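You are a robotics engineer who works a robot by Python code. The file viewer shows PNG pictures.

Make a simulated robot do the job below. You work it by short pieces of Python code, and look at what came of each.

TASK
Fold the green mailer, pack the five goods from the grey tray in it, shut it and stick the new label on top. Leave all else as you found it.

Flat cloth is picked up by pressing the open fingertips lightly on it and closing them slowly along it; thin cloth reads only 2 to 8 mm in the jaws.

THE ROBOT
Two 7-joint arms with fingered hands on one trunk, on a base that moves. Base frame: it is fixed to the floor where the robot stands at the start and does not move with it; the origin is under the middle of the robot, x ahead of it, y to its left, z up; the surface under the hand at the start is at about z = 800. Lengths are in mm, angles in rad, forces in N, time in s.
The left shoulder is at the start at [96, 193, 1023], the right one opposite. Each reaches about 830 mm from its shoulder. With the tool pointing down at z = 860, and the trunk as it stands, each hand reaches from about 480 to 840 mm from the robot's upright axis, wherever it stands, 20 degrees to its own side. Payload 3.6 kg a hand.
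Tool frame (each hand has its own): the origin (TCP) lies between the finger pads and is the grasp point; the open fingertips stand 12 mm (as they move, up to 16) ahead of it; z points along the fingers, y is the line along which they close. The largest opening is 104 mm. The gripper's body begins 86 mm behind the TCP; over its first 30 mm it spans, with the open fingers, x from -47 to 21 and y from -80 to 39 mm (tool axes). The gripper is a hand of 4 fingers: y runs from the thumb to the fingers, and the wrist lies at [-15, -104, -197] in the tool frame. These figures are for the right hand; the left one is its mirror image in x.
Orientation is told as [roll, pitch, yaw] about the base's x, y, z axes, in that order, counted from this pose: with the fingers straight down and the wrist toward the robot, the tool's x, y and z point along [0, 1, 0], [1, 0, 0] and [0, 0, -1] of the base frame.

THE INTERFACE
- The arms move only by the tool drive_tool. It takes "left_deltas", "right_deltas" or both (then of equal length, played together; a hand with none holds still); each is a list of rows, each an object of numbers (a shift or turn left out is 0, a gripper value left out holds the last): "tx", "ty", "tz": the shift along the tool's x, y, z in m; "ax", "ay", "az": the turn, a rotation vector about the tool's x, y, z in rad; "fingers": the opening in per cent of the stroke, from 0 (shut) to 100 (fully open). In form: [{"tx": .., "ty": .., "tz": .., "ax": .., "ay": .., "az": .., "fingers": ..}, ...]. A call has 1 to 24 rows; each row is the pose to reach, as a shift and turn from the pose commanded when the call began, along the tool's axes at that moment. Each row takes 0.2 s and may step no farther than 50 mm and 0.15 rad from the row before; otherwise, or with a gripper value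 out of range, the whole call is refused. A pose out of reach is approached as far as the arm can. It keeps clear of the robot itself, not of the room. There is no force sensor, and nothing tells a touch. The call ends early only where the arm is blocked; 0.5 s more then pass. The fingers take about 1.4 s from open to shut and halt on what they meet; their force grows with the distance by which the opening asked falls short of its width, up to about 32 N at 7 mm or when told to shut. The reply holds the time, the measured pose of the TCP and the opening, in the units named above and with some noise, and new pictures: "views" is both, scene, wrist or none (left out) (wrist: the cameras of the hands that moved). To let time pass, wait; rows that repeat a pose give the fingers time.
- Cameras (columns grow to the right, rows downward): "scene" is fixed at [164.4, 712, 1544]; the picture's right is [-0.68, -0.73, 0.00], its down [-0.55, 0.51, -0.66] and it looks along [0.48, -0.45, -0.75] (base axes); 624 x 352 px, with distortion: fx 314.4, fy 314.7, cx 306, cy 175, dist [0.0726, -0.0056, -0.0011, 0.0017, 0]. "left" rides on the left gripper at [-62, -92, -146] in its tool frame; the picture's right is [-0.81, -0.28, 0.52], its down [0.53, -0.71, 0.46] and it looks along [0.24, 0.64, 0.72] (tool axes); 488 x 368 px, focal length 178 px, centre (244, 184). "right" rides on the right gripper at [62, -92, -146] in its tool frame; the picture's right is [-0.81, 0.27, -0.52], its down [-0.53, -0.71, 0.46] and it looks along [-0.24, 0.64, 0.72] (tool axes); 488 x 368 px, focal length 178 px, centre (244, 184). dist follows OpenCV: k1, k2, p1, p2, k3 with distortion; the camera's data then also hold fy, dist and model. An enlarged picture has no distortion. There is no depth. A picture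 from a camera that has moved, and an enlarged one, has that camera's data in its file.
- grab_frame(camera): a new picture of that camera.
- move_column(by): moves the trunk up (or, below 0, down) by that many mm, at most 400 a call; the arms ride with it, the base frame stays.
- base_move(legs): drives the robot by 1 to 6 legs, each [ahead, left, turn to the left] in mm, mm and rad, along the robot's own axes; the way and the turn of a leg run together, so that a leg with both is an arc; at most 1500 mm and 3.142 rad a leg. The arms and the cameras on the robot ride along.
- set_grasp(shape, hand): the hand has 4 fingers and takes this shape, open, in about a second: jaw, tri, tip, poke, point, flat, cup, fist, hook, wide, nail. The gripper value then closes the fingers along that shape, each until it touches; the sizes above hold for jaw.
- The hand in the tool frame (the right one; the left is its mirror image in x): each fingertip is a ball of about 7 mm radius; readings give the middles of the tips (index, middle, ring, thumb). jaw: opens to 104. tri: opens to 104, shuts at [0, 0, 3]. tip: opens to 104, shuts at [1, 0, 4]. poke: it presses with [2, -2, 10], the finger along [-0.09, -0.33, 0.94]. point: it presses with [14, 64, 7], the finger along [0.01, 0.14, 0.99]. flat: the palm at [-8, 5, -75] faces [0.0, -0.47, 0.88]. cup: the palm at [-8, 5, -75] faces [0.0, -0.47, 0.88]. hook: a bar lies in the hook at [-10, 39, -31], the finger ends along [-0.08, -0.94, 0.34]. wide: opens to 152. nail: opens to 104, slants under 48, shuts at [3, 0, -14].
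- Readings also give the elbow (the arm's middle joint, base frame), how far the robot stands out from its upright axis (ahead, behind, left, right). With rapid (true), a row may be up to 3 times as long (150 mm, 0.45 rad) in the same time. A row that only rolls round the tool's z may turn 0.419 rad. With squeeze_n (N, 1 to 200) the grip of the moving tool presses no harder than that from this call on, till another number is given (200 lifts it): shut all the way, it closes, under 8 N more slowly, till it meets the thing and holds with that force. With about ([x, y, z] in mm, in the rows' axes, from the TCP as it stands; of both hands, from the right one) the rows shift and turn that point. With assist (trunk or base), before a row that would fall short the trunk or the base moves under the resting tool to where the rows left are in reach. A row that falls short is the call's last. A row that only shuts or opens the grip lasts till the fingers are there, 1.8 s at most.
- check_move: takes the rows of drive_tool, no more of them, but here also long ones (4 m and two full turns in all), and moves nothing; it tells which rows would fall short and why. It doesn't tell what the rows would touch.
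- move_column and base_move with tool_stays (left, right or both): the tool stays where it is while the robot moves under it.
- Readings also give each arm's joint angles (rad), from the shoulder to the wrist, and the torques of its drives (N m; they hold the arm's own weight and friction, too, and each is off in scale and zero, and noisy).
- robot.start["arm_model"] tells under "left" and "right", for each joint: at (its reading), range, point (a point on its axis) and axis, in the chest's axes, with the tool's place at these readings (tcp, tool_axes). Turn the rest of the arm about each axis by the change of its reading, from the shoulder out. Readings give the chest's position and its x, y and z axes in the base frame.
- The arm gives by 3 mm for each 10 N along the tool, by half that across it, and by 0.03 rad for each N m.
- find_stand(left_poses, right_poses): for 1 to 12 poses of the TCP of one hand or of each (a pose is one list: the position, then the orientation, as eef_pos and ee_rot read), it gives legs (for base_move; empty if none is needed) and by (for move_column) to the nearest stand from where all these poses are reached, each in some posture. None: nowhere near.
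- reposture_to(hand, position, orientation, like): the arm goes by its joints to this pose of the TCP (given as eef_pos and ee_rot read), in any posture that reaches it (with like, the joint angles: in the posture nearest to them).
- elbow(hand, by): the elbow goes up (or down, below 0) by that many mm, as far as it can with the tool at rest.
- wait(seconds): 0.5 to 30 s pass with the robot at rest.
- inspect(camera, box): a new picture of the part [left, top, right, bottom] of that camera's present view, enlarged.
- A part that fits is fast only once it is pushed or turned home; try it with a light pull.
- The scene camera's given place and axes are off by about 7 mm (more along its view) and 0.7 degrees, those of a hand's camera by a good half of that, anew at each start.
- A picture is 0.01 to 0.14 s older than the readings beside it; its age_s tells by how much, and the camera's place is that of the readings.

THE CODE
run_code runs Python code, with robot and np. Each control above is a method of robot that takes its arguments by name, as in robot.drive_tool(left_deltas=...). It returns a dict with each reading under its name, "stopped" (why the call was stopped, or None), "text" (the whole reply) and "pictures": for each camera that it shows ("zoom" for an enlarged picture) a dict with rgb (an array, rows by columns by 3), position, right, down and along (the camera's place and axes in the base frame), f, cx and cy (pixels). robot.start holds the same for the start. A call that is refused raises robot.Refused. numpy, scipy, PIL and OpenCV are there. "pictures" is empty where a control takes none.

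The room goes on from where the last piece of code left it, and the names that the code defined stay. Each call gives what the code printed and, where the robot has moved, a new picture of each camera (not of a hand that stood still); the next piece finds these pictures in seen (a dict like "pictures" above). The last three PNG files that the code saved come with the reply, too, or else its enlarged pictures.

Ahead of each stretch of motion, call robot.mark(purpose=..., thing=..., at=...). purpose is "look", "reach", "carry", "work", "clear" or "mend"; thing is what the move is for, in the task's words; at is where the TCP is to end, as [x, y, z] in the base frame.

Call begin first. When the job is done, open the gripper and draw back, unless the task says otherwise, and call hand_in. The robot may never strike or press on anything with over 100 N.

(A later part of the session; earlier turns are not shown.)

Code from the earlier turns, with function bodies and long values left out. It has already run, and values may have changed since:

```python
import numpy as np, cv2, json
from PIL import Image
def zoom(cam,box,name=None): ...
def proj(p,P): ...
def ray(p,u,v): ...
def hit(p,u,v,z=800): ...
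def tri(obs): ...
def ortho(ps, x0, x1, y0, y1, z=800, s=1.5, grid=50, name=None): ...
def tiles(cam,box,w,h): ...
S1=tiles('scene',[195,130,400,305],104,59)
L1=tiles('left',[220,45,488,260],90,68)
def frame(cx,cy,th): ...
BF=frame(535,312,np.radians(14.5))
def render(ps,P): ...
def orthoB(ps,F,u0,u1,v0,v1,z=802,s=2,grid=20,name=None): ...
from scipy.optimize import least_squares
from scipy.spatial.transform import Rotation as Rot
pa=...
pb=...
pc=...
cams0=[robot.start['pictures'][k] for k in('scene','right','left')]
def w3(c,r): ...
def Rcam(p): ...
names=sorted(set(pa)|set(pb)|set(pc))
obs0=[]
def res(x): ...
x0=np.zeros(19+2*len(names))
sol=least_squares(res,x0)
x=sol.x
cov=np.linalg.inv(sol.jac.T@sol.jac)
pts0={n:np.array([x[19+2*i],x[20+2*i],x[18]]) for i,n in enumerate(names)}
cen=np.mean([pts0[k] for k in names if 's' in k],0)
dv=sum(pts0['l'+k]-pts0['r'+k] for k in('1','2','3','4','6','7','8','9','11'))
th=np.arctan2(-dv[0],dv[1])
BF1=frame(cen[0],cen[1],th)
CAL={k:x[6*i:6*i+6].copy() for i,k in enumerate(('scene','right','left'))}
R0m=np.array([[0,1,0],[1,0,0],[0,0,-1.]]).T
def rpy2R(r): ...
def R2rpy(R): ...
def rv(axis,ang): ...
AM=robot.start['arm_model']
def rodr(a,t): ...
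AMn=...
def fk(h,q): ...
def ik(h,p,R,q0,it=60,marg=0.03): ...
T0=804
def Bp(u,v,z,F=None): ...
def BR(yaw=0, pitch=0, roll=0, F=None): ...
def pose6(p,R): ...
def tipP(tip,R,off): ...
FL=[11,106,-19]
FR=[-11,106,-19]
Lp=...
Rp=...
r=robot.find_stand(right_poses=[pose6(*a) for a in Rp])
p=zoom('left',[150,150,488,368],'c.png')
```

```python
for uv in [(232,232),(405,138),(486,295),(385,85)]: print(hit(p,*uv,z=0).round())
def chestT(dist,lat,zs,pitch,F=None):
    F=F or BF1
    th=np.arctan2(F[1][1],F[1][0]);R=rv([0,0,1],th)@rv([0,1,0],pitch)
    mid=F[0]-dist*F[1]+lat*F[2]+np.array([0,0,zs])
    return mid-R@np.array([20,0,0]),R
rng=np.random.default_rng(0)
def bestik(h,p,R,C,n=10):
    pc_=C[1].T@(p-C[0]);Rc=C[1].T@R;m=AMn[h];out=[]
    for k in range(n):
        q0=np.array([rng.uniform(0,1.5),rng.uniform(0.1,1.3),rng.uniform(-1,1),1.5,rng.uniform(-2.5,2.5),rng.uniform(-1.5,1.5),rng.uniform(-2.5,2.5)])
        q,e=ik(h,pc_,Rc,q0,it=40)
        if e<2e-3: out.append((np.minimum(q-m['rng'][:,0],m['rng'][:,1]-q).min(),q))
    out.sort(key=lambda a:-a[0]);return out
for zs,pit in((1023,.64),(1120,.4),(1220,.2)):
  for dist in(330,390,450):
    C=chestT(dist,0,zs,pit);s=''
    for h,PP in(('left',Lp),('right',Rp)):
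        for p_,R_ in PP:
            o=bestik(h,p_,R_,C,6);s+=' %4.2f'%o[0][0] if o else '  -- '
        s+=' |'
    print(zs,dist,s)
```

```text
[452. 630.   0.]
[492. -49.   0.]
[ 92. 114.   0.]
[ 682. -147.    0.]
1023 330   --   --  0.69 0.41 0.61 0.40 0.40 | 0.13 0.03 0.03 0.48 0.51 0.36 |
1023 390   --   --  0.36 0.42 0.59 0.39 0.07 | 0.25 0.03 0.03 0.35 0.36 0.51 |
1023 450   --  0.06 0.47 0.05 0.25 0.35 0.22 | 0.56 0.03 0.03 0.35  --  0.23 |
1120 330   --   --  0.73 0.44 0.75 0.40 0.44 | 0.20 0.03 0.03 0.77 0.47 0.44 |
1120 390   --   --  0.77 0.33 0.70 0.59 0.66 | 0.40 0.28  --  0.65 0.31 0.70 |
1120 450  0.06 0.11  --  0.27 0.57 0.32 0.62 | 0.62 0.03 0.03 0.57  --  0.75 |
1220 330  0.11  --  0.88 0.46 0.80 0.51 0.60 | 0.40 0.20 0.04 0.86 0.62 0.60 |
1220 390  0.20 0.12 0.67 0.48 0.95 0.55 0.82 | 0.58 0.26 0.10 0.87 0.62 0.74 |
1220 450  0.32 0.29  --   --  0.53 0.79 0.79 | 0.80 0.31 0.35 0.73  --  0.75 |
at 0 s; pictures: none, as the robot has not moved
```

```python
LAST={}
def keep(r):
    LAST.update({k:v for k,v in r.items() if k not in('pictures',)});return r
robot.mark(purpose='reach',thing='green mailer',at=[480,69,1175])
r=keep(robot.move_column(by=200));print(r['text'])
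```

```text
time: 3.0
left_eef_pos: [357.6, 480.8, 1221.0]
left_ee_rot: [0.0, 0.006, 0.0]
left_finger_gap: 103.7
left_shape: jaw
left_fingertips: [[-6.1, 57.9, 3.3], [10.7, 59.5, 4.0], [27.6, 60.4, 0.8], [0.2, -59.1, 2.3]]
left_joint angles: [0.536, 1.386, 0.792, 1.831, 1.48, -1.876, 0.133]
left_joint torques: [5.45, 13.91, 5.28, -1.15, 0.13, 0.76, 0.01]
left_elbow: [81.5, 502.3, 1184.3]
right_eef_pos: [480.9, 68.2, 1173.3]
right_ee_rot: [-0.002, 0.002, -0.002]
right_finger_gap: 103.7
right_shape: jaw
right_fingertips: [[6.1, 58.6, 2.8], [-10.9, 59.2, 4.5], [-27.8, 58.5, -0.3], [-0.1, -58.8, 2.7]]
right_joint angles: [2.262, 0.208, -1.396, 1.745, -1.901, 1.724, -1.66]
right_joint torques: [22.37, 0.65, 10.42, -1.37, -0.53, 0.23, -0.04]
right_elbow: [353.8, -230.0, 1316.2]
trunk travel left (down, up): [-450.0, 86.0]
robot x, y, heading: [0.6, -0.1, 0.002]
stands out: [557.0, 260.0, 579.0, 284.0]
chest position: [38.5, 0.6, 1228.5]
chest axes: [[0.9186, -0.0001, -0.3952], [0.0, 1.0, -0.0001], [0.3952, 0.0001, 0.9186]]
at 3 s; pictures: scene, right, left
```

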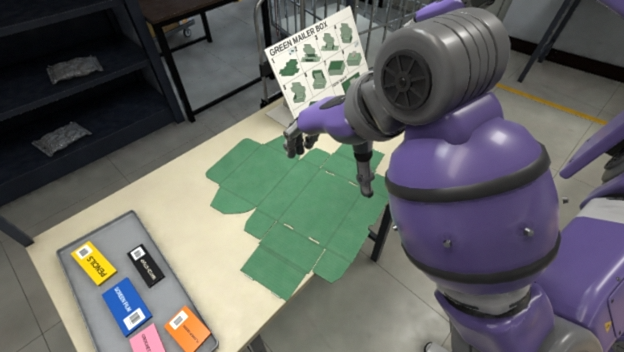

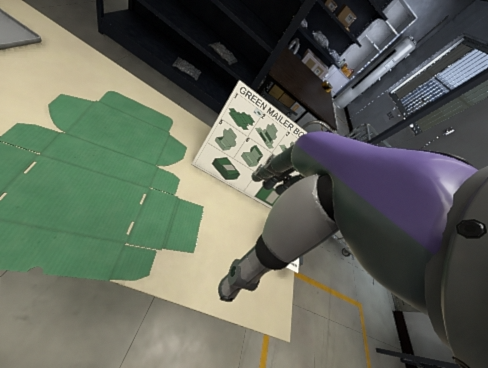

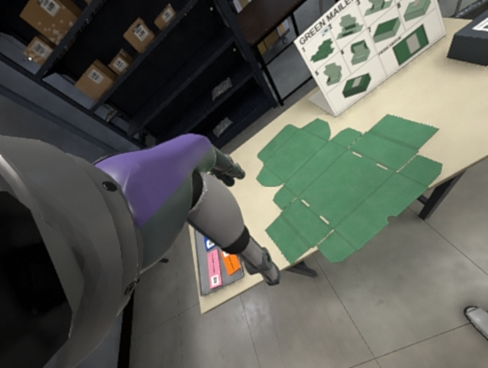

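```python
def fix(p,cam):
    q=dict(p);R=Rcam(p);c=CAL[cam]
    q['position']=p['position']+R@c[:3];R=R@Rot.from_rotvec(c[3:]).as_matrix()
    q['right'],q['down'],q['along']=R[:,0],R[:,1],R[:,2];return q
def green(im):
    im=im.astype(np.float32)+5;g=(im[...,1]-im[...,0])/(im[...,1]+im[...,0]);return np.clip(g/0.2,0,1).astype(np.float32)
def patch(ps,c,half,s=3):
    n=int(2*half*s);U=half-(np.arange(n)+.5)/s
    return render(ps,c+U[:,None,None]*BF1[1]+U[None,:,None]*BF1[2])
refs={}
for n in names:
    src=(L1,'left') if n in pc else (S1,'scene')
    refs[n]=green(patch([fix(p,src[1]) for p in src[0]],pts0[n],11))
OBS=[]  # (cam, camera dict, name, direction in the camera)
for ci,n,d in obs0: OBS.append((('scene','right','left')[ci],cams0[ci],n,d))
def observe(ps,cam,use=None,thr=0.85,add=True):
    fs=[fix(p,cam) for p in ps];got=[]
    full={k:ps[0][k] for k in('position','right','down','along')}
    for n in (use or names):
        im=patch(fs,pts0[n],20)
        if (im.sum(-1)==0).any(): continue
        m=cv2.matchTemplate(green(im),refs[n],cv2.TM_CCOEFF_NORMED);_,mx,_,(c,r)=cv2.minMaxLoc(m)
        if mx<thr or not(0<c<m.shape[1]-1 and 0<r<m.shape[0]-1): continue
        X=pts0[n]-(r-27)/3*BF1[1]-(c-27)/3*BF1[2]
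        got.append((n,round(-(r-27)/3,1),round(-(c-27)/3,1)))
        # direction in the axes of the first tile
        d=Rcam(fs[0]).T@(X-fs[0]['position'])
        if add: OBS.append((cam,full,n,d/np.linalg.norm(d)))
    return got
print({k:v for k,v in L1[0].items() if k!='rgb'});print({k:v for k,v in L1[5].items() if k!='rgb'})
```

```text
{'position': array([ 265.4,  417.9, 1168.3]), 'right': array([-0.2754, -0.8102, -0.5174]), 'down': array([-0.7124,  0.5334, -0.4561]), 'along': array([ 0.6455,  0.243 , -0.7241]), 'f': 963.9, 'cx': 130.4, 'cy': 752.2, 'age_s': 0.082}
{'position': array([ 265.4,  417.9, 1168.3]), 'right': array([-0.2754, -0.8102, -0.5174]), 'down': array([-0.7124,  0.5334, -0.4561]), 'along': array([ 0.6455,  0.243 , -0.7241]), 'f': 963.9, 'cx': -280.9, 'cy': 443.8, 'age_s': 0.082}
at 3 s; pictures: none, as the robot has not moved
```

```python
def tiles_for(cam,P,w=None,pad=8):
    g=robot.grab_frame(camera=cam)['pictures'][cam]
    uv,z=proj(fix(g,cam),np.array(P));W,H=(624,352) if cam=='scene' else (488,368)
    uv=uv[z>0]
    l,t=np.maximum(uv.min(0)-pad,0);r,b=np.minimum(uv.max(0)+pad,[W,H])
    w=w or (104 if cam=='scene' else 90);h=w*H/W
    nx=max(1,int(np.ceil((r-l-w)/(w*.9)))+1);ny=max(1,int(np.ceil((b-t-h)/(h*.9)))+1)
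    ps=[]
    for v in (np.linspace(t,b-h,ny) if ny>1 else [(t+b-h)/2]):
        for u in (np.linspace(l,r-w,nx) if nx>1 else [(l+r-w)/2]):
            u0=int(np.clip(u,0,W-w));v0=int(np.clip(v,0,H-h-1))
            ps.append(zoom(cam,[u0,v0,u0+int(w),v0+int(h)]))
    return ps
allp=list(pts0.values())
for cam in('left','right'):
    ps=tiles_for(cam,allp);print(cam,len(ps),observe(ps,cam))
def adjust(verbose=True):
    global CAL,pts0,BF1
    ci={'scene':0,'right':1,'left':2}
    Rs=[Rcam(o[1]) for o in OBS]
    def res(x):
        out=[];dR=[Rot.from_rotvec(x[6*i+3:6*i+6]).as_matrix() for i in range(3)]
        for (cam,p,n,d),R in zip(OBS,Rs):
            i=ci[cam];c=p['position']+R@x[6*i:6*i+3];dw=R@dR[i]@d;t=(x[18]-c[2])/dw[2];j=names.index(n)
            out+=list(((c+t*dw)[:2]-x[19+2*j:21+2*j])/1.2)
        out+=list(x[0:3]/np.array([5,5,9]))+list(x[3:6]/0.008)
        for i in(1,2): out+=list(x[6*i:6*i+3]/3.5)+list(x[6*i+3:6*i+6]/0.005)
        out.append((x[18]-802)/ZS)
        return np.array(out)
    x0=np.r_[CAL['scene'],CAL['right'],CAL['left'],pts0['l1'][2],np.concatenate([pts0[n][:2] for n in names])]
    sol=least_squares(res,x0,loss='soft_l1',f_scale=2);x=sol.x
    CAL={k:x[6*i:6*i+6].copy() for k,i in ci.items()}
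    pts0={n:np.array([x[19+2*i],x[20+2*i],x[18]]) for i,n in enumerate(names)}
    cen=np.mean([pts0[k] for k in names if 's' in k],0)
    dv=sum(pts0['l'+k]-pts0['r'+k] for k in('1','2','3','4','6','7','8','9','11'));th=np.arctan2(-dv[0],dv[1])
    BF1=frame(cen[0],cen[1],th)
    if verbose:
        np.set_printoptions(suppress=True,linewidth=160)
        print(x[:18].reshape(3,6).round(4));print('z',x[18].round(1),'rms',np.sqrt(np.mean(sol.fun[:-19]**2))*1.2,cen,np.degrees(th),'width',np.linalg.norm(pts0['l7']-pts0['r7']))
        print(np.sqrt(np.diag(np.linalg.inv(sol.jac.T@sol.jac)))[:19].round(4))
ZS=10
adjust()
```

```text
left 9 [('l1', 4.3, -0.3), ('l11', 2.0, -0.3), ('l2', 4.0, 0.3), ('l3', 4.3, 0.3), ('l5', 3.0, 0.0), ('l6', 2.7, 0.0), ('l7', 2.0, 0.3), ('ls1', 2.7, -0.3), ('ls2', 2.3, -0.3), ('ls3', 2.3, -0.3), ('ls4', 1.7, -0.3), ('r1', 4.7, -1.3), ('r11', 2.3, -1.7), ('r2', 4.3, -1.7), ('r3', 3.7, -1.7), ('r4', 3.3, -1.7), ('r5', 3.3, -1.3), ('r6', 2.7, -1.7), ('r7', 2.7, -2.0), ('rs1', 3.0, -1.3), ('rs2', 2.3, -1.3), ('rs3', 2.7, -1.3), ('rs4', 2.0, -1.3)]
right 12 [('l1', 3.0, 2.0), ('l2', 3.0, 3.0), ('l3', 4.0, 3.0), ('l5', 1.7, 3.0), ('ls1', 1.3, 2.3), ('ls2', 0.7, 2.3), ('r1', 3.0, 0.3), ('r11', 0.0, 0.7), ('r2', 2.3, 0.3), ('r3', 1.0, 0.3), ('r4', 1.3, 0.7), ('r5', 1.3, 0.7), ('r6', 0.7, 0.3), ('r7', 0.7, 0.3), ('r8', 0.0, 0.7), ('r9', -0.7, 1.0), ('rs1', 1.3, 1.0), ('rs2', 0.0, 1.0), ('rs3', 0.7, 1.0), ('rs4', -0.3, 1.0)]
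[[ 0.8829 -1.5016 -1.0877  0.0021 -0.0087  0.0044]
 [-1.4211  2.7109 10.9379  0.0032 -0.0006  0.0002]
 [-5.5747 -0.1895 -5.9522 -0.0052  0.0037  0.0068]]
z 800.2 rms 0.3439242298905804 [532.62074445 313.02642758 800.24342401] 14.618997285581694 width 567.1405986177165
[3.3974 3.1186 4.0729 0.0027 0.0034 0.003  2.4972 2.8176 3.8925 0.0025 0.0023 0.0027 3.0131 2.433  3.5794 0.0023 0.0022 0.0027 3.317 ]
at 3 s; pictures: 128_zoom.png, 129_zoom.png, 130_zoom.png
```

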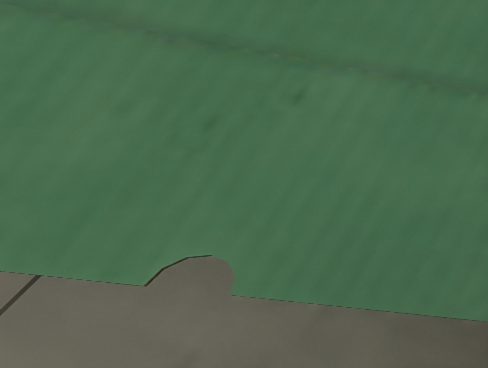

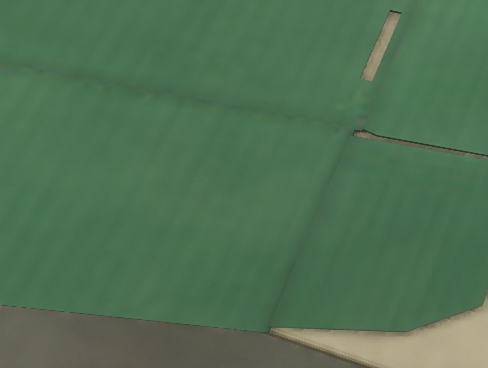

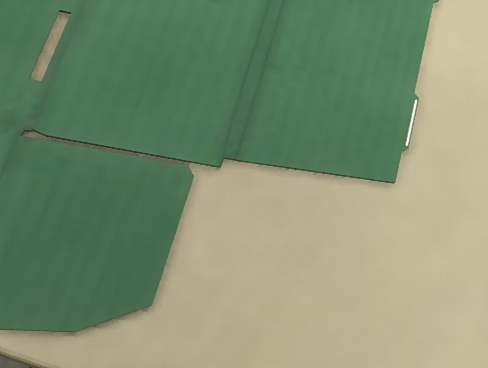

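```python
def tool(h,r=None):
    r=r or LAST
    return np.array(r[h+'_eef_pos'],float),rpy2R(r[h+'_ee_rot'])
def tips(h,r=None):
    r=r or LAST
    p,R=tool(h,r);return p+np.array(r[h+'_fingertips'])@R.T
def draw(p,pts=(),lines=(),rad=None,col=(255,0,0),im=None,sc=1):
    im=p['rgb'].copy() if im is None else im
    if sc!=1 and im.shape[:2]==p['rgb'].shape[:2]: im=cv2.resize(im,None,fx=sc,fy=sc,interpolation=cv2.INTER_CUBIC)
    for X in pts:
        uv,z=proj(p,X)
        if z>0: cv2.circle(im,tuple(int(a*sc*16) for a in uv),int(16*(rad*p['f']/z*sc if rad else 2)),col,1,cv2.LINE_AA,4)
    for L in lines:
        uv,z=proj(p,np.array(L))
        if (z>0).all(): cv2.polylines(im,[(uv*sc*16).astype(np.int32)],False,col,1,cv2.LINE_AA,4)
    return im
def save(im,n): Image.fromarray(im).save(n)
ims=[]
for h,box in(('right',[200,130,330,310]),('left',[158,130,288,310])):
    p=zoom(h,box);im=draw(p,tips(h),rad=7,sc=2);im=draw(fix(p,h),tips(h),rad=7,col=(0,255,255),im=im,sc=2);ims.append(im)
save(np.hstack(ims),'a.png')
p=zoom('scene',[270,95,400,205]);im=draw(p,tips('left'),rad=7,sc=2);save(draw(fix(p,'scene'),tips('left'),rad=7,col=(0,255,255),im=im,sc=2),'b.png')
```

```text
at 3 s; pictures: a.png, b.png
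```

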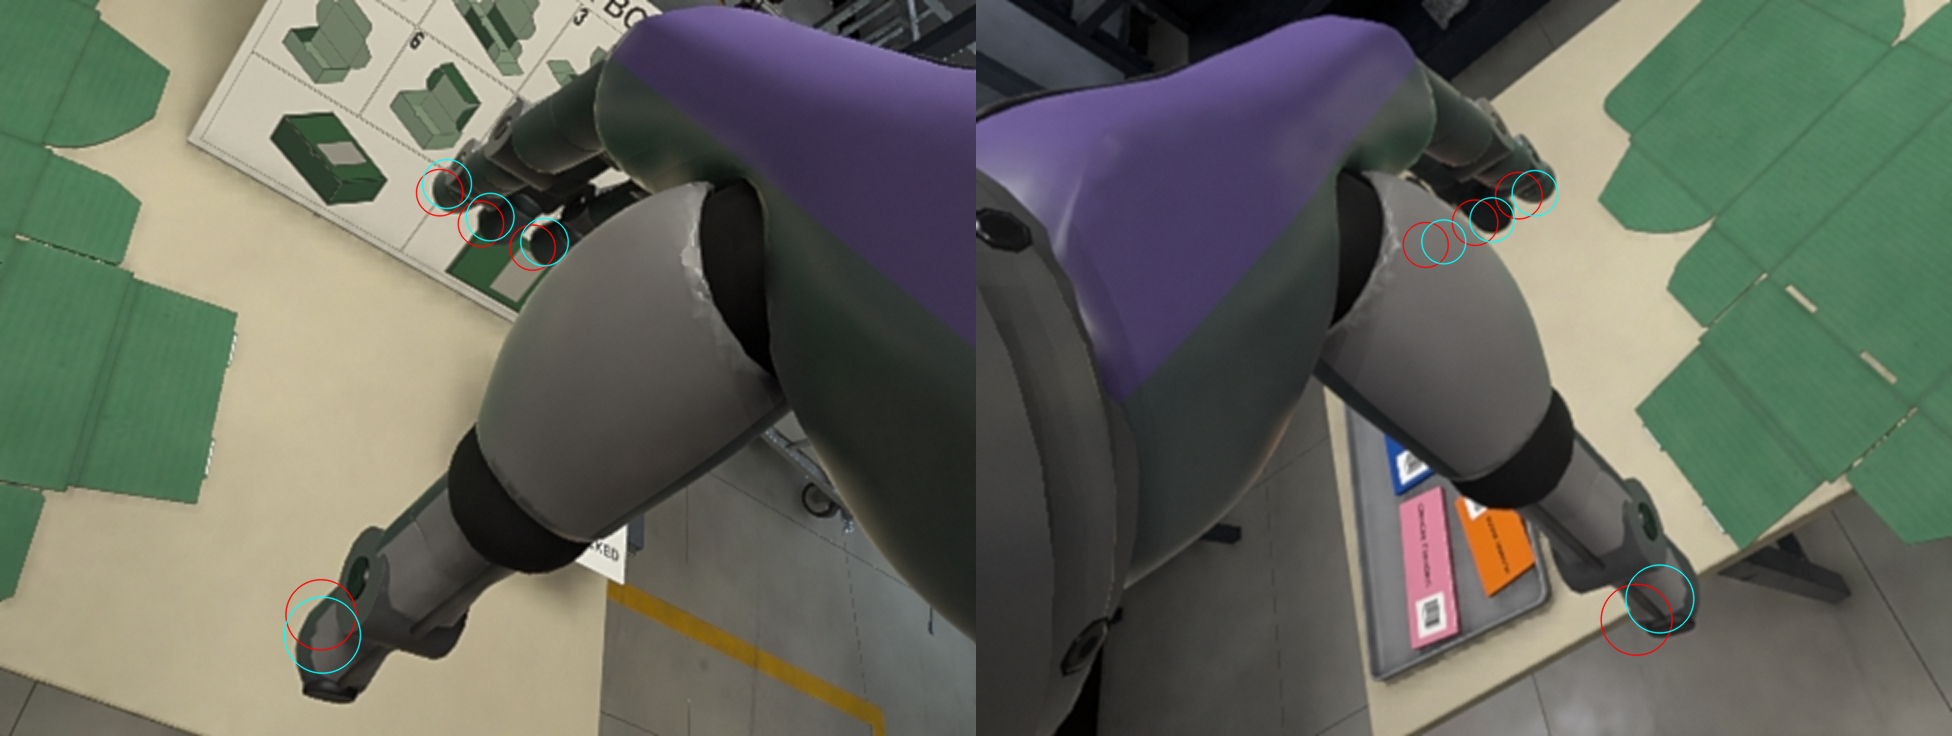

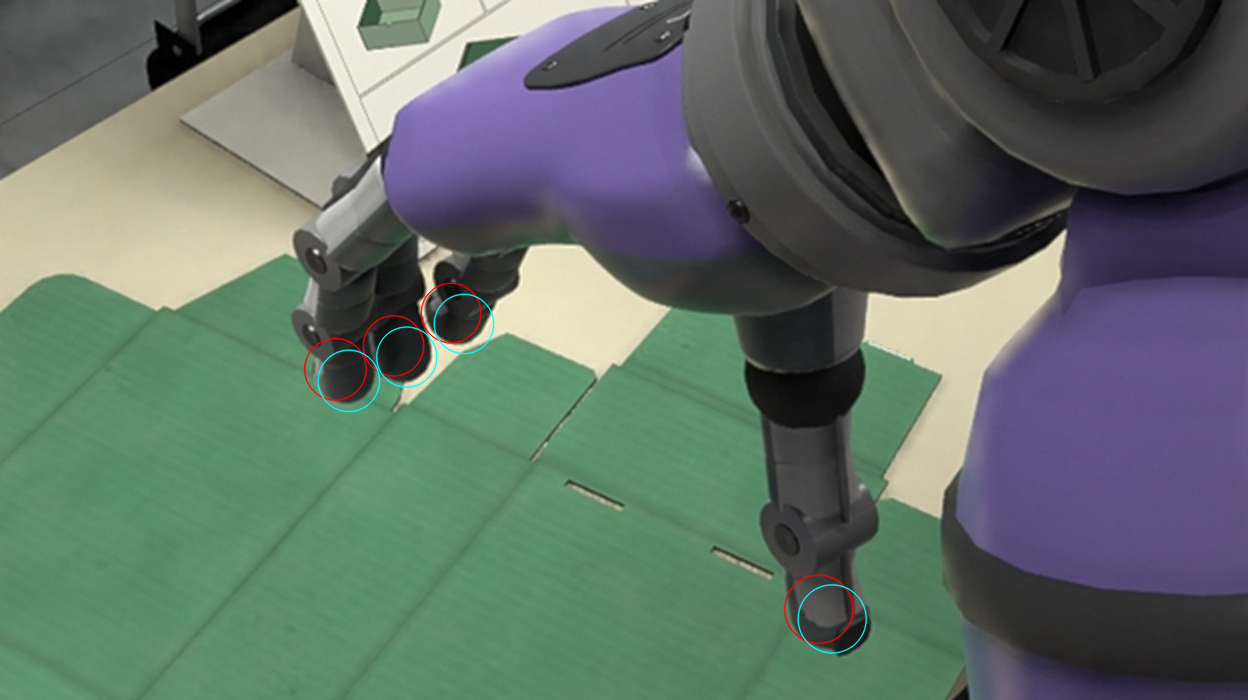

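```python
cen=pts0['ls1']*0+BF1[0]
for n in names:
    if n[0]=='l': print(n,((pts0[n]-cen)@BF1[1]).round(1),((pts0[n]-cen)@BF1[2]).round(1),end=' | ')
th=np.arctan2(BF1[1][1],BF1[1][0])
st=BF1[0]-452*BF1[1];print(st,th)
# one arc leg: chord (dx,dy) turned by th
x0,y0,h0=LAST['robot x, y, heading'];dth=th-h0
ch=rv([0,0,1],-h0)[:2,:2]@(st[:2]-[x0,y0])
leg=rv([0,0,1],-dth/2)[:2,:2]@ch*(dth/2)/np.sin(dth/2);print(leg,dth)
robot.mark(purpose='reach',thing='green mailer',at=[530,390,1173])
r=keep(robot.base_move(legs=[[float(leg[0]),float(leg[1]),float(dth)]]));print(r['text'])
r=keep(robot.set_grasp(shape='flat',hand='left'));print(r['text'])
```

```text
l1 305.2 110.7 | l10 -149.9 166.6 | l11 -78.1 201.0 | l2 274.1 179.1 | l3 221.6 179.2 | l4 137.2 190.8 | l5 149.6 165.4 | l6 78.1 200.9 | l7 70.7 282.9 | l8 -70.5 283.4 | l9 -137.4 191.6 | ls1 56.6 114.9 | ls2 25.0 115.0 | ls3 -24.8 115.3 | ls4 -56.6 115.5 | [ 95.25400043 198.9460558    0.        ] 0.2551496359735143
[119.71395156 185.76206509] 0.2531496359735143
time: 5.4
left_eef_pos: [321.6, 749.5, 1223.6]
left_ee_rot: [0.0, 0.004, 0.252]
left_finger_gap: 103.7
left_shape: jaw
left_fingertips: [[-6.1, 57.9, 3.3], [10.7, 59.5, 4.0], [27.6, 60.4, 0.8], [0.2, -59.1, 2.3]]
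left_joint angles: [0.538, 1.388, 0.794, 1.831, 1.482, -1.876, 0.133]
left_joint torques: [4.78, 13.99, 4.89, -0.75, -0.03, 0.74, -0.05]
left_elbow: [50.9, 706.5, 1187.2]
right_eef_pos: [542.5, 381.7, 1175.5]
right_ee_rot: [-0.002, 0.002, 0.249]
right_finger_gap: 103.7
right_shape: jaw
right_fingertips: [[6.1, 58.6, 2.8], [-10.9, 59.2, 4.5], [-27.8, 58.5, -0.3], [-0.1, -58.8, 2.7]]
right_joint angles: [2.264, 0.206, -1.395, 1.747, -1.901, 1.726, -1.658]
right_joint torques: [21.17, 1.17, 10.19, -1.45, -0.63, 0.06, 0.02]
right_elbow: [493.6, 66.0, 1312.4]
trunk travel left (down, up): [-450.0, 87.0]
robot x, y, heading: [91.2, 193.4, 0.251]
stands out: [556.0, 260.0, 578.0, 285.0]
chest position: [132.7, 205.5, 1227.3]
chest axes: [[0.8899, 0.2286, -0.3947], [-0.2485, 0.9686, 0.0008], [0.3825, 0.0974, 0.9188]]
time: 6.3
left_eef_pos: [321.6, 751.3, 1222.2]
left_ee_rot: [-0.002, 0.004, 0.252]
left_finger_gap: 0.0
left_shape: flat
left_fingertips: [[-11.2, 92.7, -19.8], [11.8, 101.2, -13.4], [32.0, 91.0, -17.5], [-46.4, 53.5, -45.2]]
left_joint angles: [0.538, 1.388, 0.794, 1.831, 1.482, -1.876, 0.133]
left_joint torques: [5.82, 13.93, 5.26, -0.35, -0.04, 0.76, -0.05]
left_elbow: [50.9, 706.5, 1187.2]
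right_eef_pos: [544.5, 383.2, 1174.6]
right_ee_rot: [-0.002, 0.002, 0.249]
right_finger_gap: 103.7
right_shape: jaw
right_fingertips: [[6.1, 58.6, 2.8], [-10.9, 59.2, 4.5], [-27.8, 58.5, -0.3], [-0.1, -58.8, 2.7]]
right_joint angles: [2.264, 0.206, -1.395, 1.747, -1.901, 1.726, -1.658]
right_joint torques: [22.1, 0.88, 10.09, -1.67, -0.57, 0.12, 0.01]
right_elbow: [493.6, 66.0, 1312.4]
trunk travel left (down, up): [-450.0, 87.0]
robot x, y, heading: [91.4, 193.9, 0.251]
stands out: [556.0, 260.0, 579.0, 284.0]
chest position: [133.1, 207.5, 1227.3]
chest axes: [[0.8898, 0.2285, -0.3951], [-0.2487, 0.9686, 0.0001], [0.3827, 0.0982, 0.9186]]
at 6 s; pictures: scene, right, left
```

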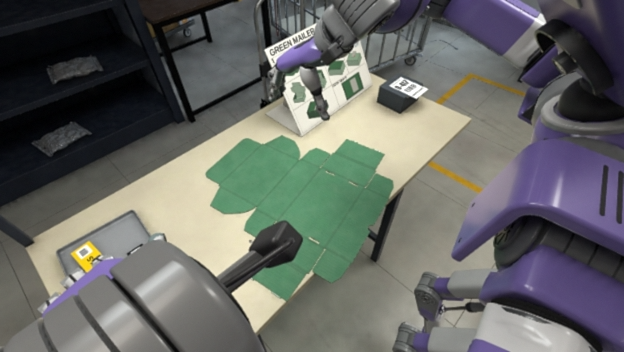

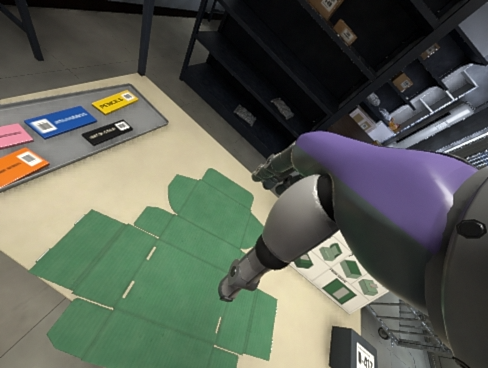

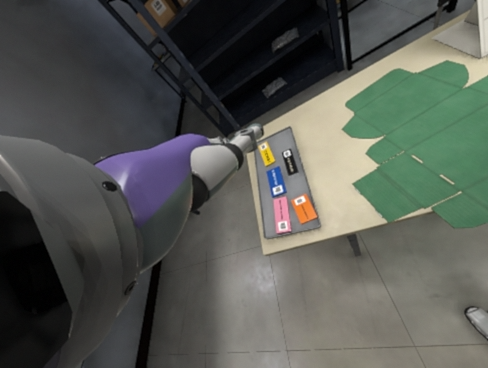

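```python
for cam in('left','right','scene'):
    ps=tiles_for(cam,list(pts0.values()));print(cam,len(ps),observe(ps,cam,thr=0.9))
adjust()
trayP=[[400,700,800],[400,930,800],[900,700,800],[900,930,800]]
TL=tiles_for('left',trayP,w=82);TR=tiles_for('right',trayP,w=82)
LabS=zoom('scene',[352,65,456,124]);LabR=zoom('right',[315,305,397,367]);
save(np.hstack([LabS['rgb'],LabR['rgb'][:LabS['rgb'].shape[0]]]),'a.png')
p=zoom('left',[130,90,300,230]);save(draw(fix(p,'left'),tips('left'),rad=7,sc=2),'b.png')
```

```text
left 8 [('l1', -4.3, 1.0), ('l11', -2.7, -0.3), ('l2', -4.3, 0.7), ('l3', -3.3, 0.7), ('l5', -3.7, 0.0), ('l6', -3.3, 0.0), ('l7', -3.3, -0.3), ('l8', -3.3, -0.7), ('ls1', -3.3, 0.0), ('ls2', -3.0, 0.0), ('ls3', -3.0, -0.3), ('ls4', -3.0, -0.3), ('r1', -4.7, 0.7), ('r2', -4.7, 0.7), ('r3', -4.3, 0.7)]
right 16 [('l1', -2.7, -3.0), ('l10', -1.0, -3.7), ('l11', -1.0, -3.7), ('l2', -2.7, -3.0), ('l3', -1.3, -3.0), ('l5', -2.0, -3.7), ('l6', -2.0, -3.7), ('l7', -2.0, -4.0), ('l9', -1.0, -4.0), ('ls1', -1.3, -3.3), ('ls2', -1.7, -3.3), ('ls3', -1.0, -3.3), ('ls4', -1.7, -3.3), ('r1', -3.0, -2.0), ('r2', -3.3, -1.3), ('r7', -2.0, -0.7), ('rs3', -1.0, -1.7), ('rs4', -1.7, -1.7)]
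scene 12 [('l1', 0.0, 0.7), ('l10', 0.3, -0.7), ('l11', 0.3, 0.3), ('l3', 1.0, 0.7), ('l5', 0.3, -0.3), ('l9', 0.3, -0.7), ('ls3', 0.3, 0.0), ('ls4', 0.3, 0.0), ('r1', 0.0, -0.3), ('r11', 0.3, 0.3), ('r2', -0.3, -0.3), ('r3', 0.0, -0.3), ('r4', -0.3, 0.0), ('r5', -0.3, -0.3), ('r6', 0.0, 0.0), ('r7', -0.3, 0.0), ('r8', 0.0, 0.3), ('rs1', -0.3, 0.3), ('rs2', 0.0, 0.3), ('rs3', 0.0, 0.3), ('rs4', 0.0, 0.3)]
[[ 2.6118 -3.0264  6.839   0.0022 -0.0104 -0.0001]
 [ 0.2193  0.7012 15.1879  0.0023 -0.0033 -0.0034]
 [-2.6065 -3.8877 -2.6984 -0.0084  0.0039  0.0027]]
z 799.7 rms 0.5431720807220246 [534.96250039 310.4660773  799.74822349] 14.882341926113362 width 564.1020285044682
[2.4369 2.8135 2.7119 0.0023 0.0026 0.0019 2.2417 2.2433 2.526  0.0017 0.0019 0.0016 2.2821 1.8664 2.4388 0.0018 0.0016 0.0016 2.887 ]
at 6 s; pictures: a.png, b.png
```

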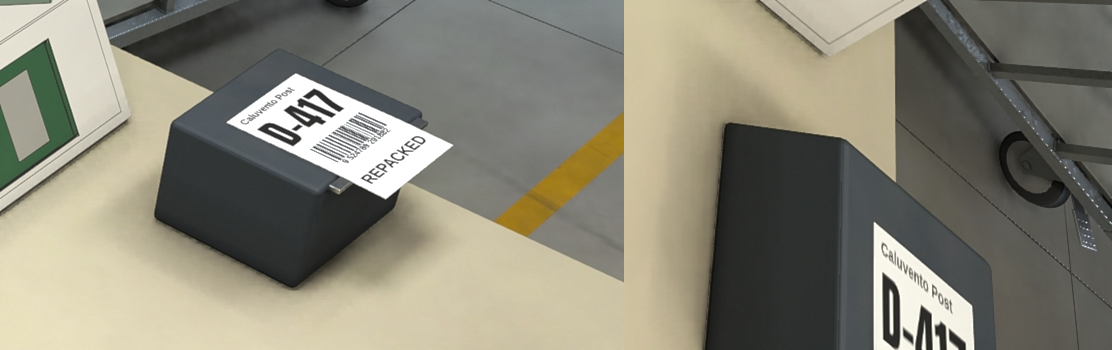

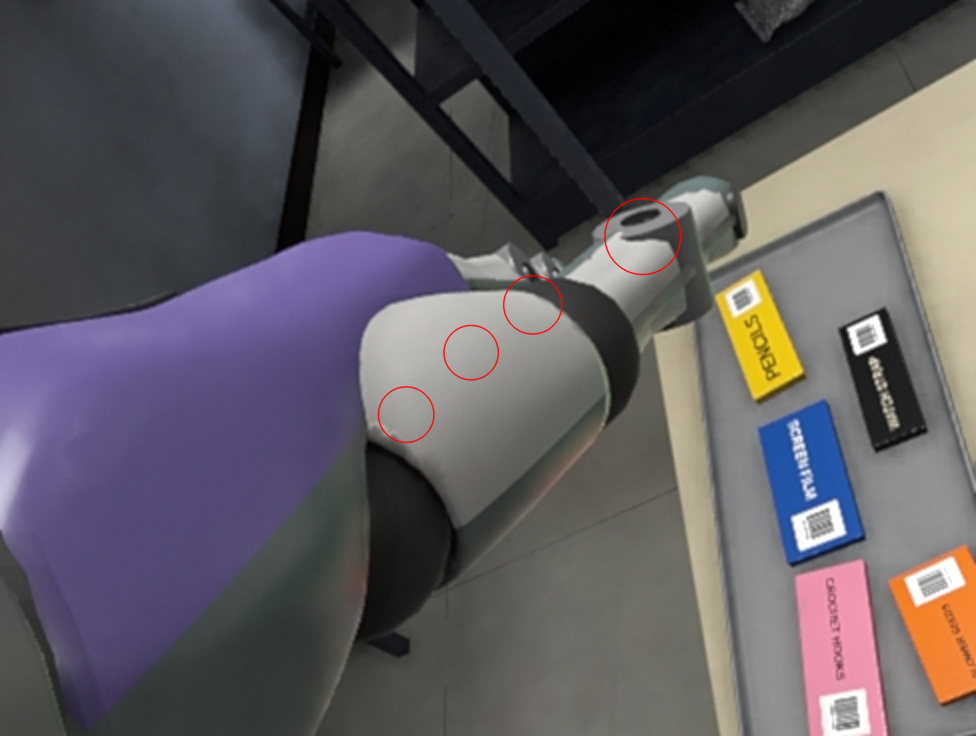

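```python
g=robot.grab_frame(camera='left');print(g.keys(),g['text'])
c=robot.check_move(left_deltas=[{'tz':0.001}]);print(c.keys(),c['text'])
for h in('left','right'):
    p=robot.grab_frame(camera=h)['pictures'][h];P,R=tool(h)
    print(h,(R.T@(p['position']-P)).round(2),(R.T@Rcam(p)).round(4).T)
    p=robot.start['pictures'][h];P,R=tool(h,robot.start)
    print(h,(R.T@(p['position']-P)).round(2),(R.T@Rcam(p)).round(4).T)
p=zoom('right',[240,145,300,205]);PZ1=p;im=draw(fix(p,'right'),tips('right'),rad=7,sc=2,col=(0,255,255))
p=zoom('right',[205,250,265,310]);PZ2=p;im2=draw(fix(p,'right'),tips('right'),rad=7,sc=2,col=(0,255,255))
save(np.hstack([im,im2]),'a.png')
p=zoom('scene',[262,10,400,125]);PZ3=p;save(draw(fix(p,'scene'),tips('right'),rad=7,sc=2,col=(0,255,255)),'b.png')
```

```text
dict_keys(['stopped', 'text', 'taken', 'pictures']) taken
dict_keys(['stopped', 'text', 'every row is in reach', 'left fingertips at the last pose, as now bent (base frame)', 'pictures']) every row is in reach
left fingertips at the last pose, as now bent (base frame): [[415.0, 763.0, 1241.0], [417.0, 786.0, 1235.0], [402.0, 805.0, 1238.0], [385.0, 720.0, 1266.0]]
left [ -62.61  -92.22 -145.21] [[-0.8082 -0.2768  0.5198]
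 [ 0.5353 -0.7132  0.4525]
 [ 0.2455  0.644   0.7246]]
left [ -63.1   -91.75 -146.71] [[-0.8102 -0.2749  0.5177]
 [ 0.5334 -0.7119  0.4568]
 [ 0.243   0.6462  0.7234]]
right [  61.78  -93.05 -144.94] [[-0.8105  0.2774 -0.5159]
 [-0.5334 -0.7135  0.4544]
 [-0.242   0.6435  0.7262]]
right [  62.31  -91.4  -146.22] [[-0.8107  0.2752 -0.5167]
 [-0.5327 -0.7129  0.4561]
 [-0.2429  0.645   0.7246]]
at 6 s; pictures: scene, a.png, b.png
```

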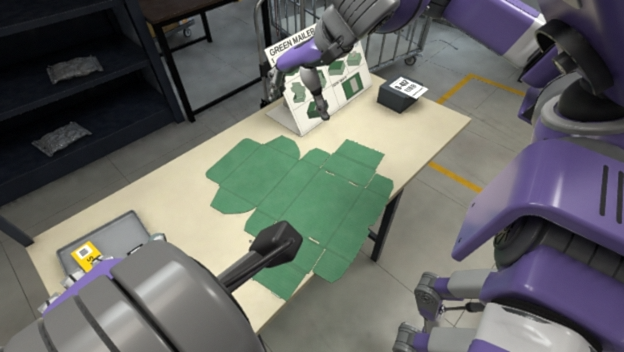

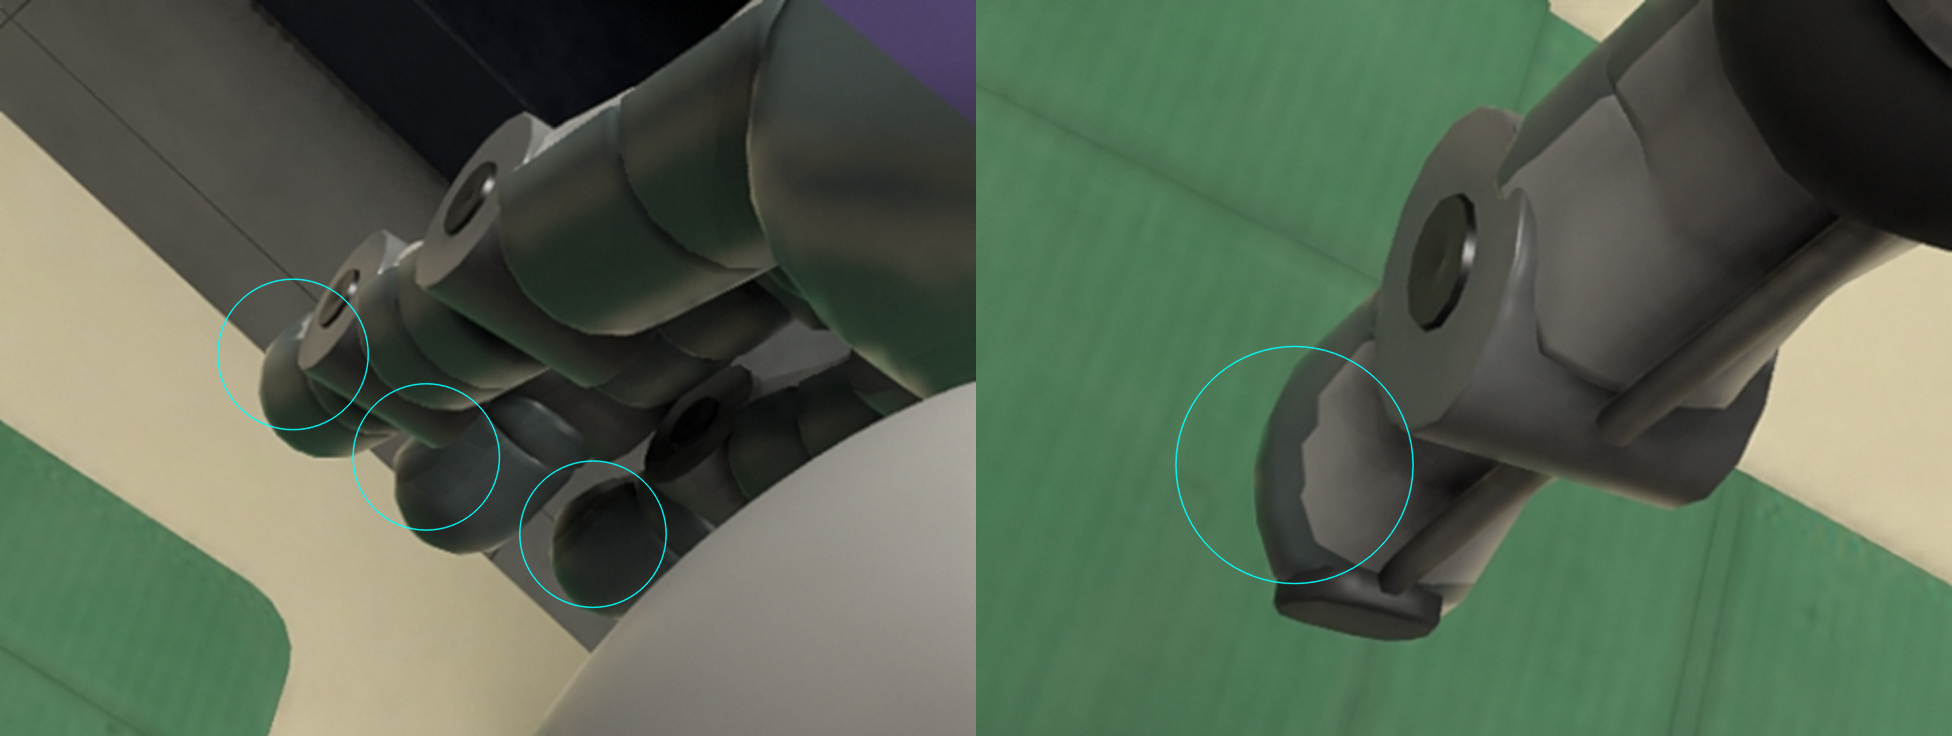

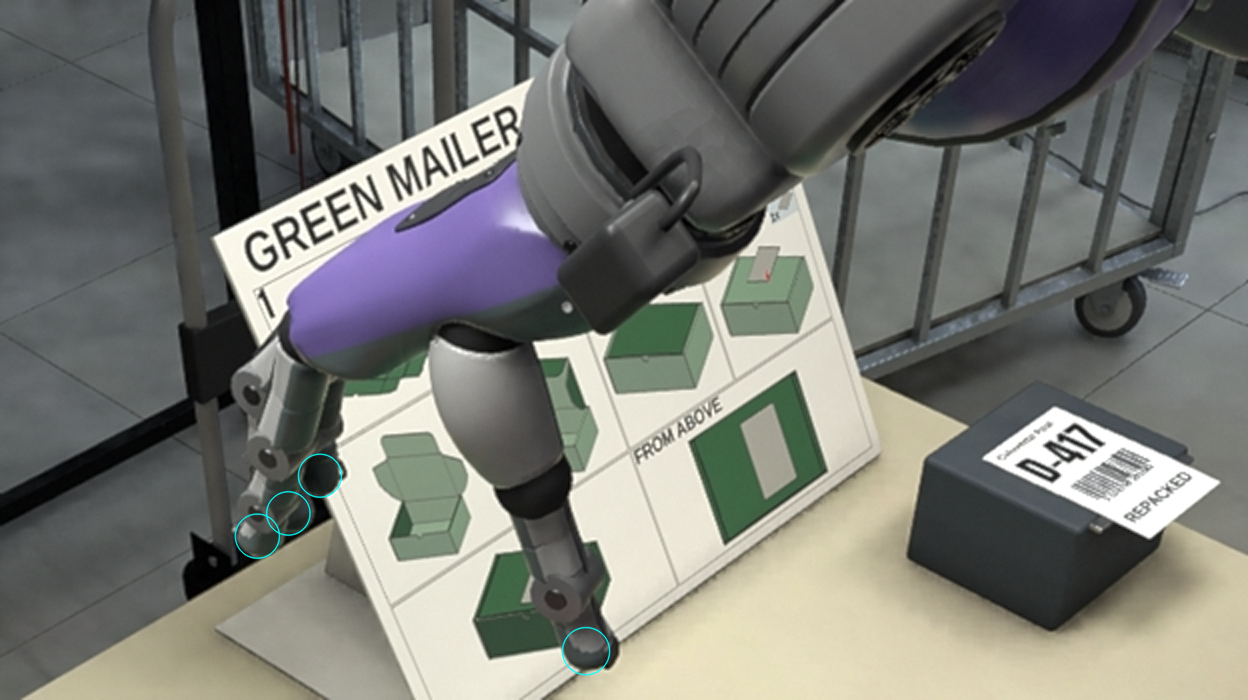

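```python
MOUNT={'right':(np.array([62.3,-92,-146.]),Rcam(dict(right=np.array([-.8102,.2752,-.5173]),down=np.array([-.5334,-.7125,.4558]),along=np.array([-.243,.6453,.7242]))))}
MOUNT['left']=(np.array([-62.3,-92,-146.]),Rcam(dict(right=np.array([-.8102,-.2752,.5173]),down=np.array([.5334,-.7125,.4558]),along=np.array([.243,.6453,.7242]))))
def dcam(p,u,v):
    d=np.array([(u-p['cx'])/p['f'],(v-p['cy'])/p['f'],1]);return d/np.linalg.norm(d)
TOBS=[] # cam, camera position, camera R, point, direction, sigma
tr=np.array([[6.1,58.6,2.8],[-10.9,59.2,4.5],[-27.8,58.5,-0.3],[-0.1,-58.8,2.7]]);tl=np.array([[-6.1,57.9,3.3],[10.7,59.5,4.0],[27.6,60.4,0.8],[0.2,-59.1,2.3]])
for i,(u,v) in enumerate([(322,395),(460,490),(615,550)]): TOBS.append(('right',*MOUNT['right'],tr[i],dcam(PZ1,u/2,v/2),1.2))
TOBS.append(('right',*MOUNT['right'],tr[3],dcam(PZ2,396/2,480/2),1.2))
pl=dict(f=364.1,cx=286.9,cy=110.4)
for i,(u,v) in((0,(560,186)),(1,(515,214)),(3,(683,600))): TOBS.append(('left',*MOUNT['left'],tl[i],dcam(pl,u/2,v/2),1.5))
sc=cams0[0]
for i,(u,v) in((0,(255,535)),(3,(592,648))): TOBS.append(('scene',sc['position'],Rcam(sc),tips('right')[i],dcam(PZ3,u/2,v/2),2))
pz=zoom('scene',[270,95,400,205]);TL3=np.array([357.6,480.8,1221.0])+tl@rpy2R([0,0.006,0]).T
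for i,(u,v) in enumerate([(343,377),(402,352),(460,316),(836,620)]): TOBS.append(('scene',sc['position'],Rcam(sc),TL3[i],dcam(pz,u/2,v/2),2))
def adjust(verbose=True,zprior=(802,10)):
    global CAL,pts0,BF1
    ci={'scene':0,'right':1,'left':2}
    keys=[];kk=[]
    for o in OBS:
        k=(o[0],tuple(o[1]['position']))
        if k not in keys: keys.append(k)
        kk.append(keys.index(k))
    kk=np.array(kk);nk=len(keys);N=len(names)
    Rs=np.array([Rcam(o[1]) for o in OBS]);Ps=np.array([o[1]['position'] for o in OBS]);D=np.array([o[3] for o in OBS]);I=np.array([ci[o[0]] for o in OBS]);J=np.array([names.index(o[2]) for o in OBS])
    sg=np.array([[.05]*3+[1e-4]*3 if k[0]=='scene' else [1.0]*3+[0.0025]*3 for k in keys])
    def res(x):
        c=x[:18].reshape(3,6);e=x[19+2*N:].reshape(nk,6);X=x[19:19+2*N].reshape(N,2)
        t=c[I]+e[kk];C=Ps+np.einsum('nij,nj->ni',Rs,t[:,:3]);dw=np.einsum('nij,nj->ni',Rs,Rot.from_rotvec(t[:,3:]).apply(D))
        out=[((C+((x[18]-C[:,2])/dw[:,2])[:,None]*dw)[:,:2]-X[J]).ravel()/0.6]
        for cam,P,R,Xw,d,s in TOBS:
            t=c[ci[cam]];out.append(np.cross(Xw-(P+R@t[:3]),R@Rot.from_rotvec(t[3:]).apply(d))/s)
        out+=[c[0]/np.array([5,5,9,.008,.008,.008]),c[1]/np.array([3.5,3.5,7,.005,.005,.005]),c[2]/np.array([3.5,3.5,7,.005,.005,.005]),(e/sg).ravel(),[(x[18]-zprior[0])/zprior[1]]]
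        return np.concatenate(out)
    x0=np.r_[CAL['scene'],CAL['right'],CAL['left'],pts0['l1'][2],np.concatenate([pts0[n][:2] for n in names]),np.zeros(6*nk)]
    sol=least_squares(res,x0,x_scale='jac');x=sol.x
    CAL={k:x[6*i:6*i+6].copy() for k,i in ci.items()}
    pts0={n:np.array([x[19+2*i],x[20+2*i],x[18]]) for i,n in enumerate(names)}
    cen=np.mean([pts0[k] for k in names if 's' in k],0)
    dv=sum(pts0['l'+k]-pts0['r'+k] for k in('1','2','3','4','6','7','8','9','11'));th=np.arctan2(-dv[0],dv[1])
    BF1=frame(cen[0],cen[1],th)
    print(x[:18].reshape(3,6).round(4));print('z',x[18].round(1),'rms',np.sqrt(np.mean(sol.fun[:2*len(OBS)]**2))*.6,cen,np.degrees(th),'width',np.linalg.norm(pts0['l7']-pts0['r7']))
    print(np.sqrt(np.diag(np.linalg.inv(sol.jac.T@sol.jac)))[:19].round(4));print(x[19+2*N:].reshape(nk,6).round(4))
    print(sol.fun[2*len(OBS):2*len(OBS)+3*len(TOBS)].round(1))
adjust()
for n in names:
    if n[0]=='l': print(n,((pts0[n]-BF1[0])@BF1[1]).round(1),((pts0[n]-BF1[0])@BF1[2]).round(1),end=' | ')
orthoB([fix(p,'scene') for p in tiles_for('scene',list(pts0.values()))],BF1,-180,400,-320,320,z=pts0['l1'][2],name='a.png');
```

```text
[[ 2.7917 -2.0066  3.2111  0.0005 -0.0119  0.0049]
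 [-4.5692 -0.2743 11.1575  0.0027 -0.0016  0.0005]
 [-4.2761 -0.0088 -3.8495 -0.0044 -0.0006  0.0061]]
z 802.3 rms 0.22813392258938364 [532.01282901 315.66702925 802.30211163] 14.619269978643915 width 561.8729884186478
[1.227  1.0608 1.5857 0.0013 0.0017 0.0018 0.6777 0.6648 1.3894 0.002  0.0021 0.002  0.807  0.7989 1.3031 0.0021 0.0019 0.002  1.7815]
[[-0.0002 -0.     -0.0013 -0.     -0.      0.    ]
 [-0.1353  0.5459  0.0228 -0.0002 -0.0013  0.0016]
 [-0.2586 -0.14   -0.0945 -0.0007 -0.0004  0.0007]
 [-0.0114  0.4689  0.0917 -0.0013  0.0015  0.0014]
 [-0.4323  0.1238  0.8291 -0.0008 -0.0002 -0.0013]
 [ 0.7059 -0.9072 -0.1472  0.0017 -0.0002 -0.0005]
 [-0.0153 -0.4668 -0.6558  0.0015  0.0008 -0.0004]]
[  0.7   0.1   0.2   0.1  -0.3   0.3  -0.5   0.4  -0.7   0.2  -0.2   0.1  -0.1  -0.6   0.7  -0.2  -0.3   0.4   0.2  -0.1  -0.1   0.4   0.    0.5  -0.2   0.7
  -0.7  11.4  -1.8  10.1  -0.1  -0.3   0.2 -11.3   1.   -9.4  -0.1   0.2  -0.2]
l1 303.2 110.0 | l10 -148.8 164.5 | l11 -77.6 199.1 | l2 272.3 178.0 | l3 220.4 178.1 | l4 136.2 189.1 | l5 148.6 163.9 | l6 77.4 199.1 | l7 69.9 280.6 | l8 -70.5 280.7 | l9 -136.4 189.3 | ls1 56.2 113.8 | ls2 24.8 113.9 | ls3 -24.6 114.1 | ls4 -56.3 114.2 |
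at 6 s; pictures: a.png
```

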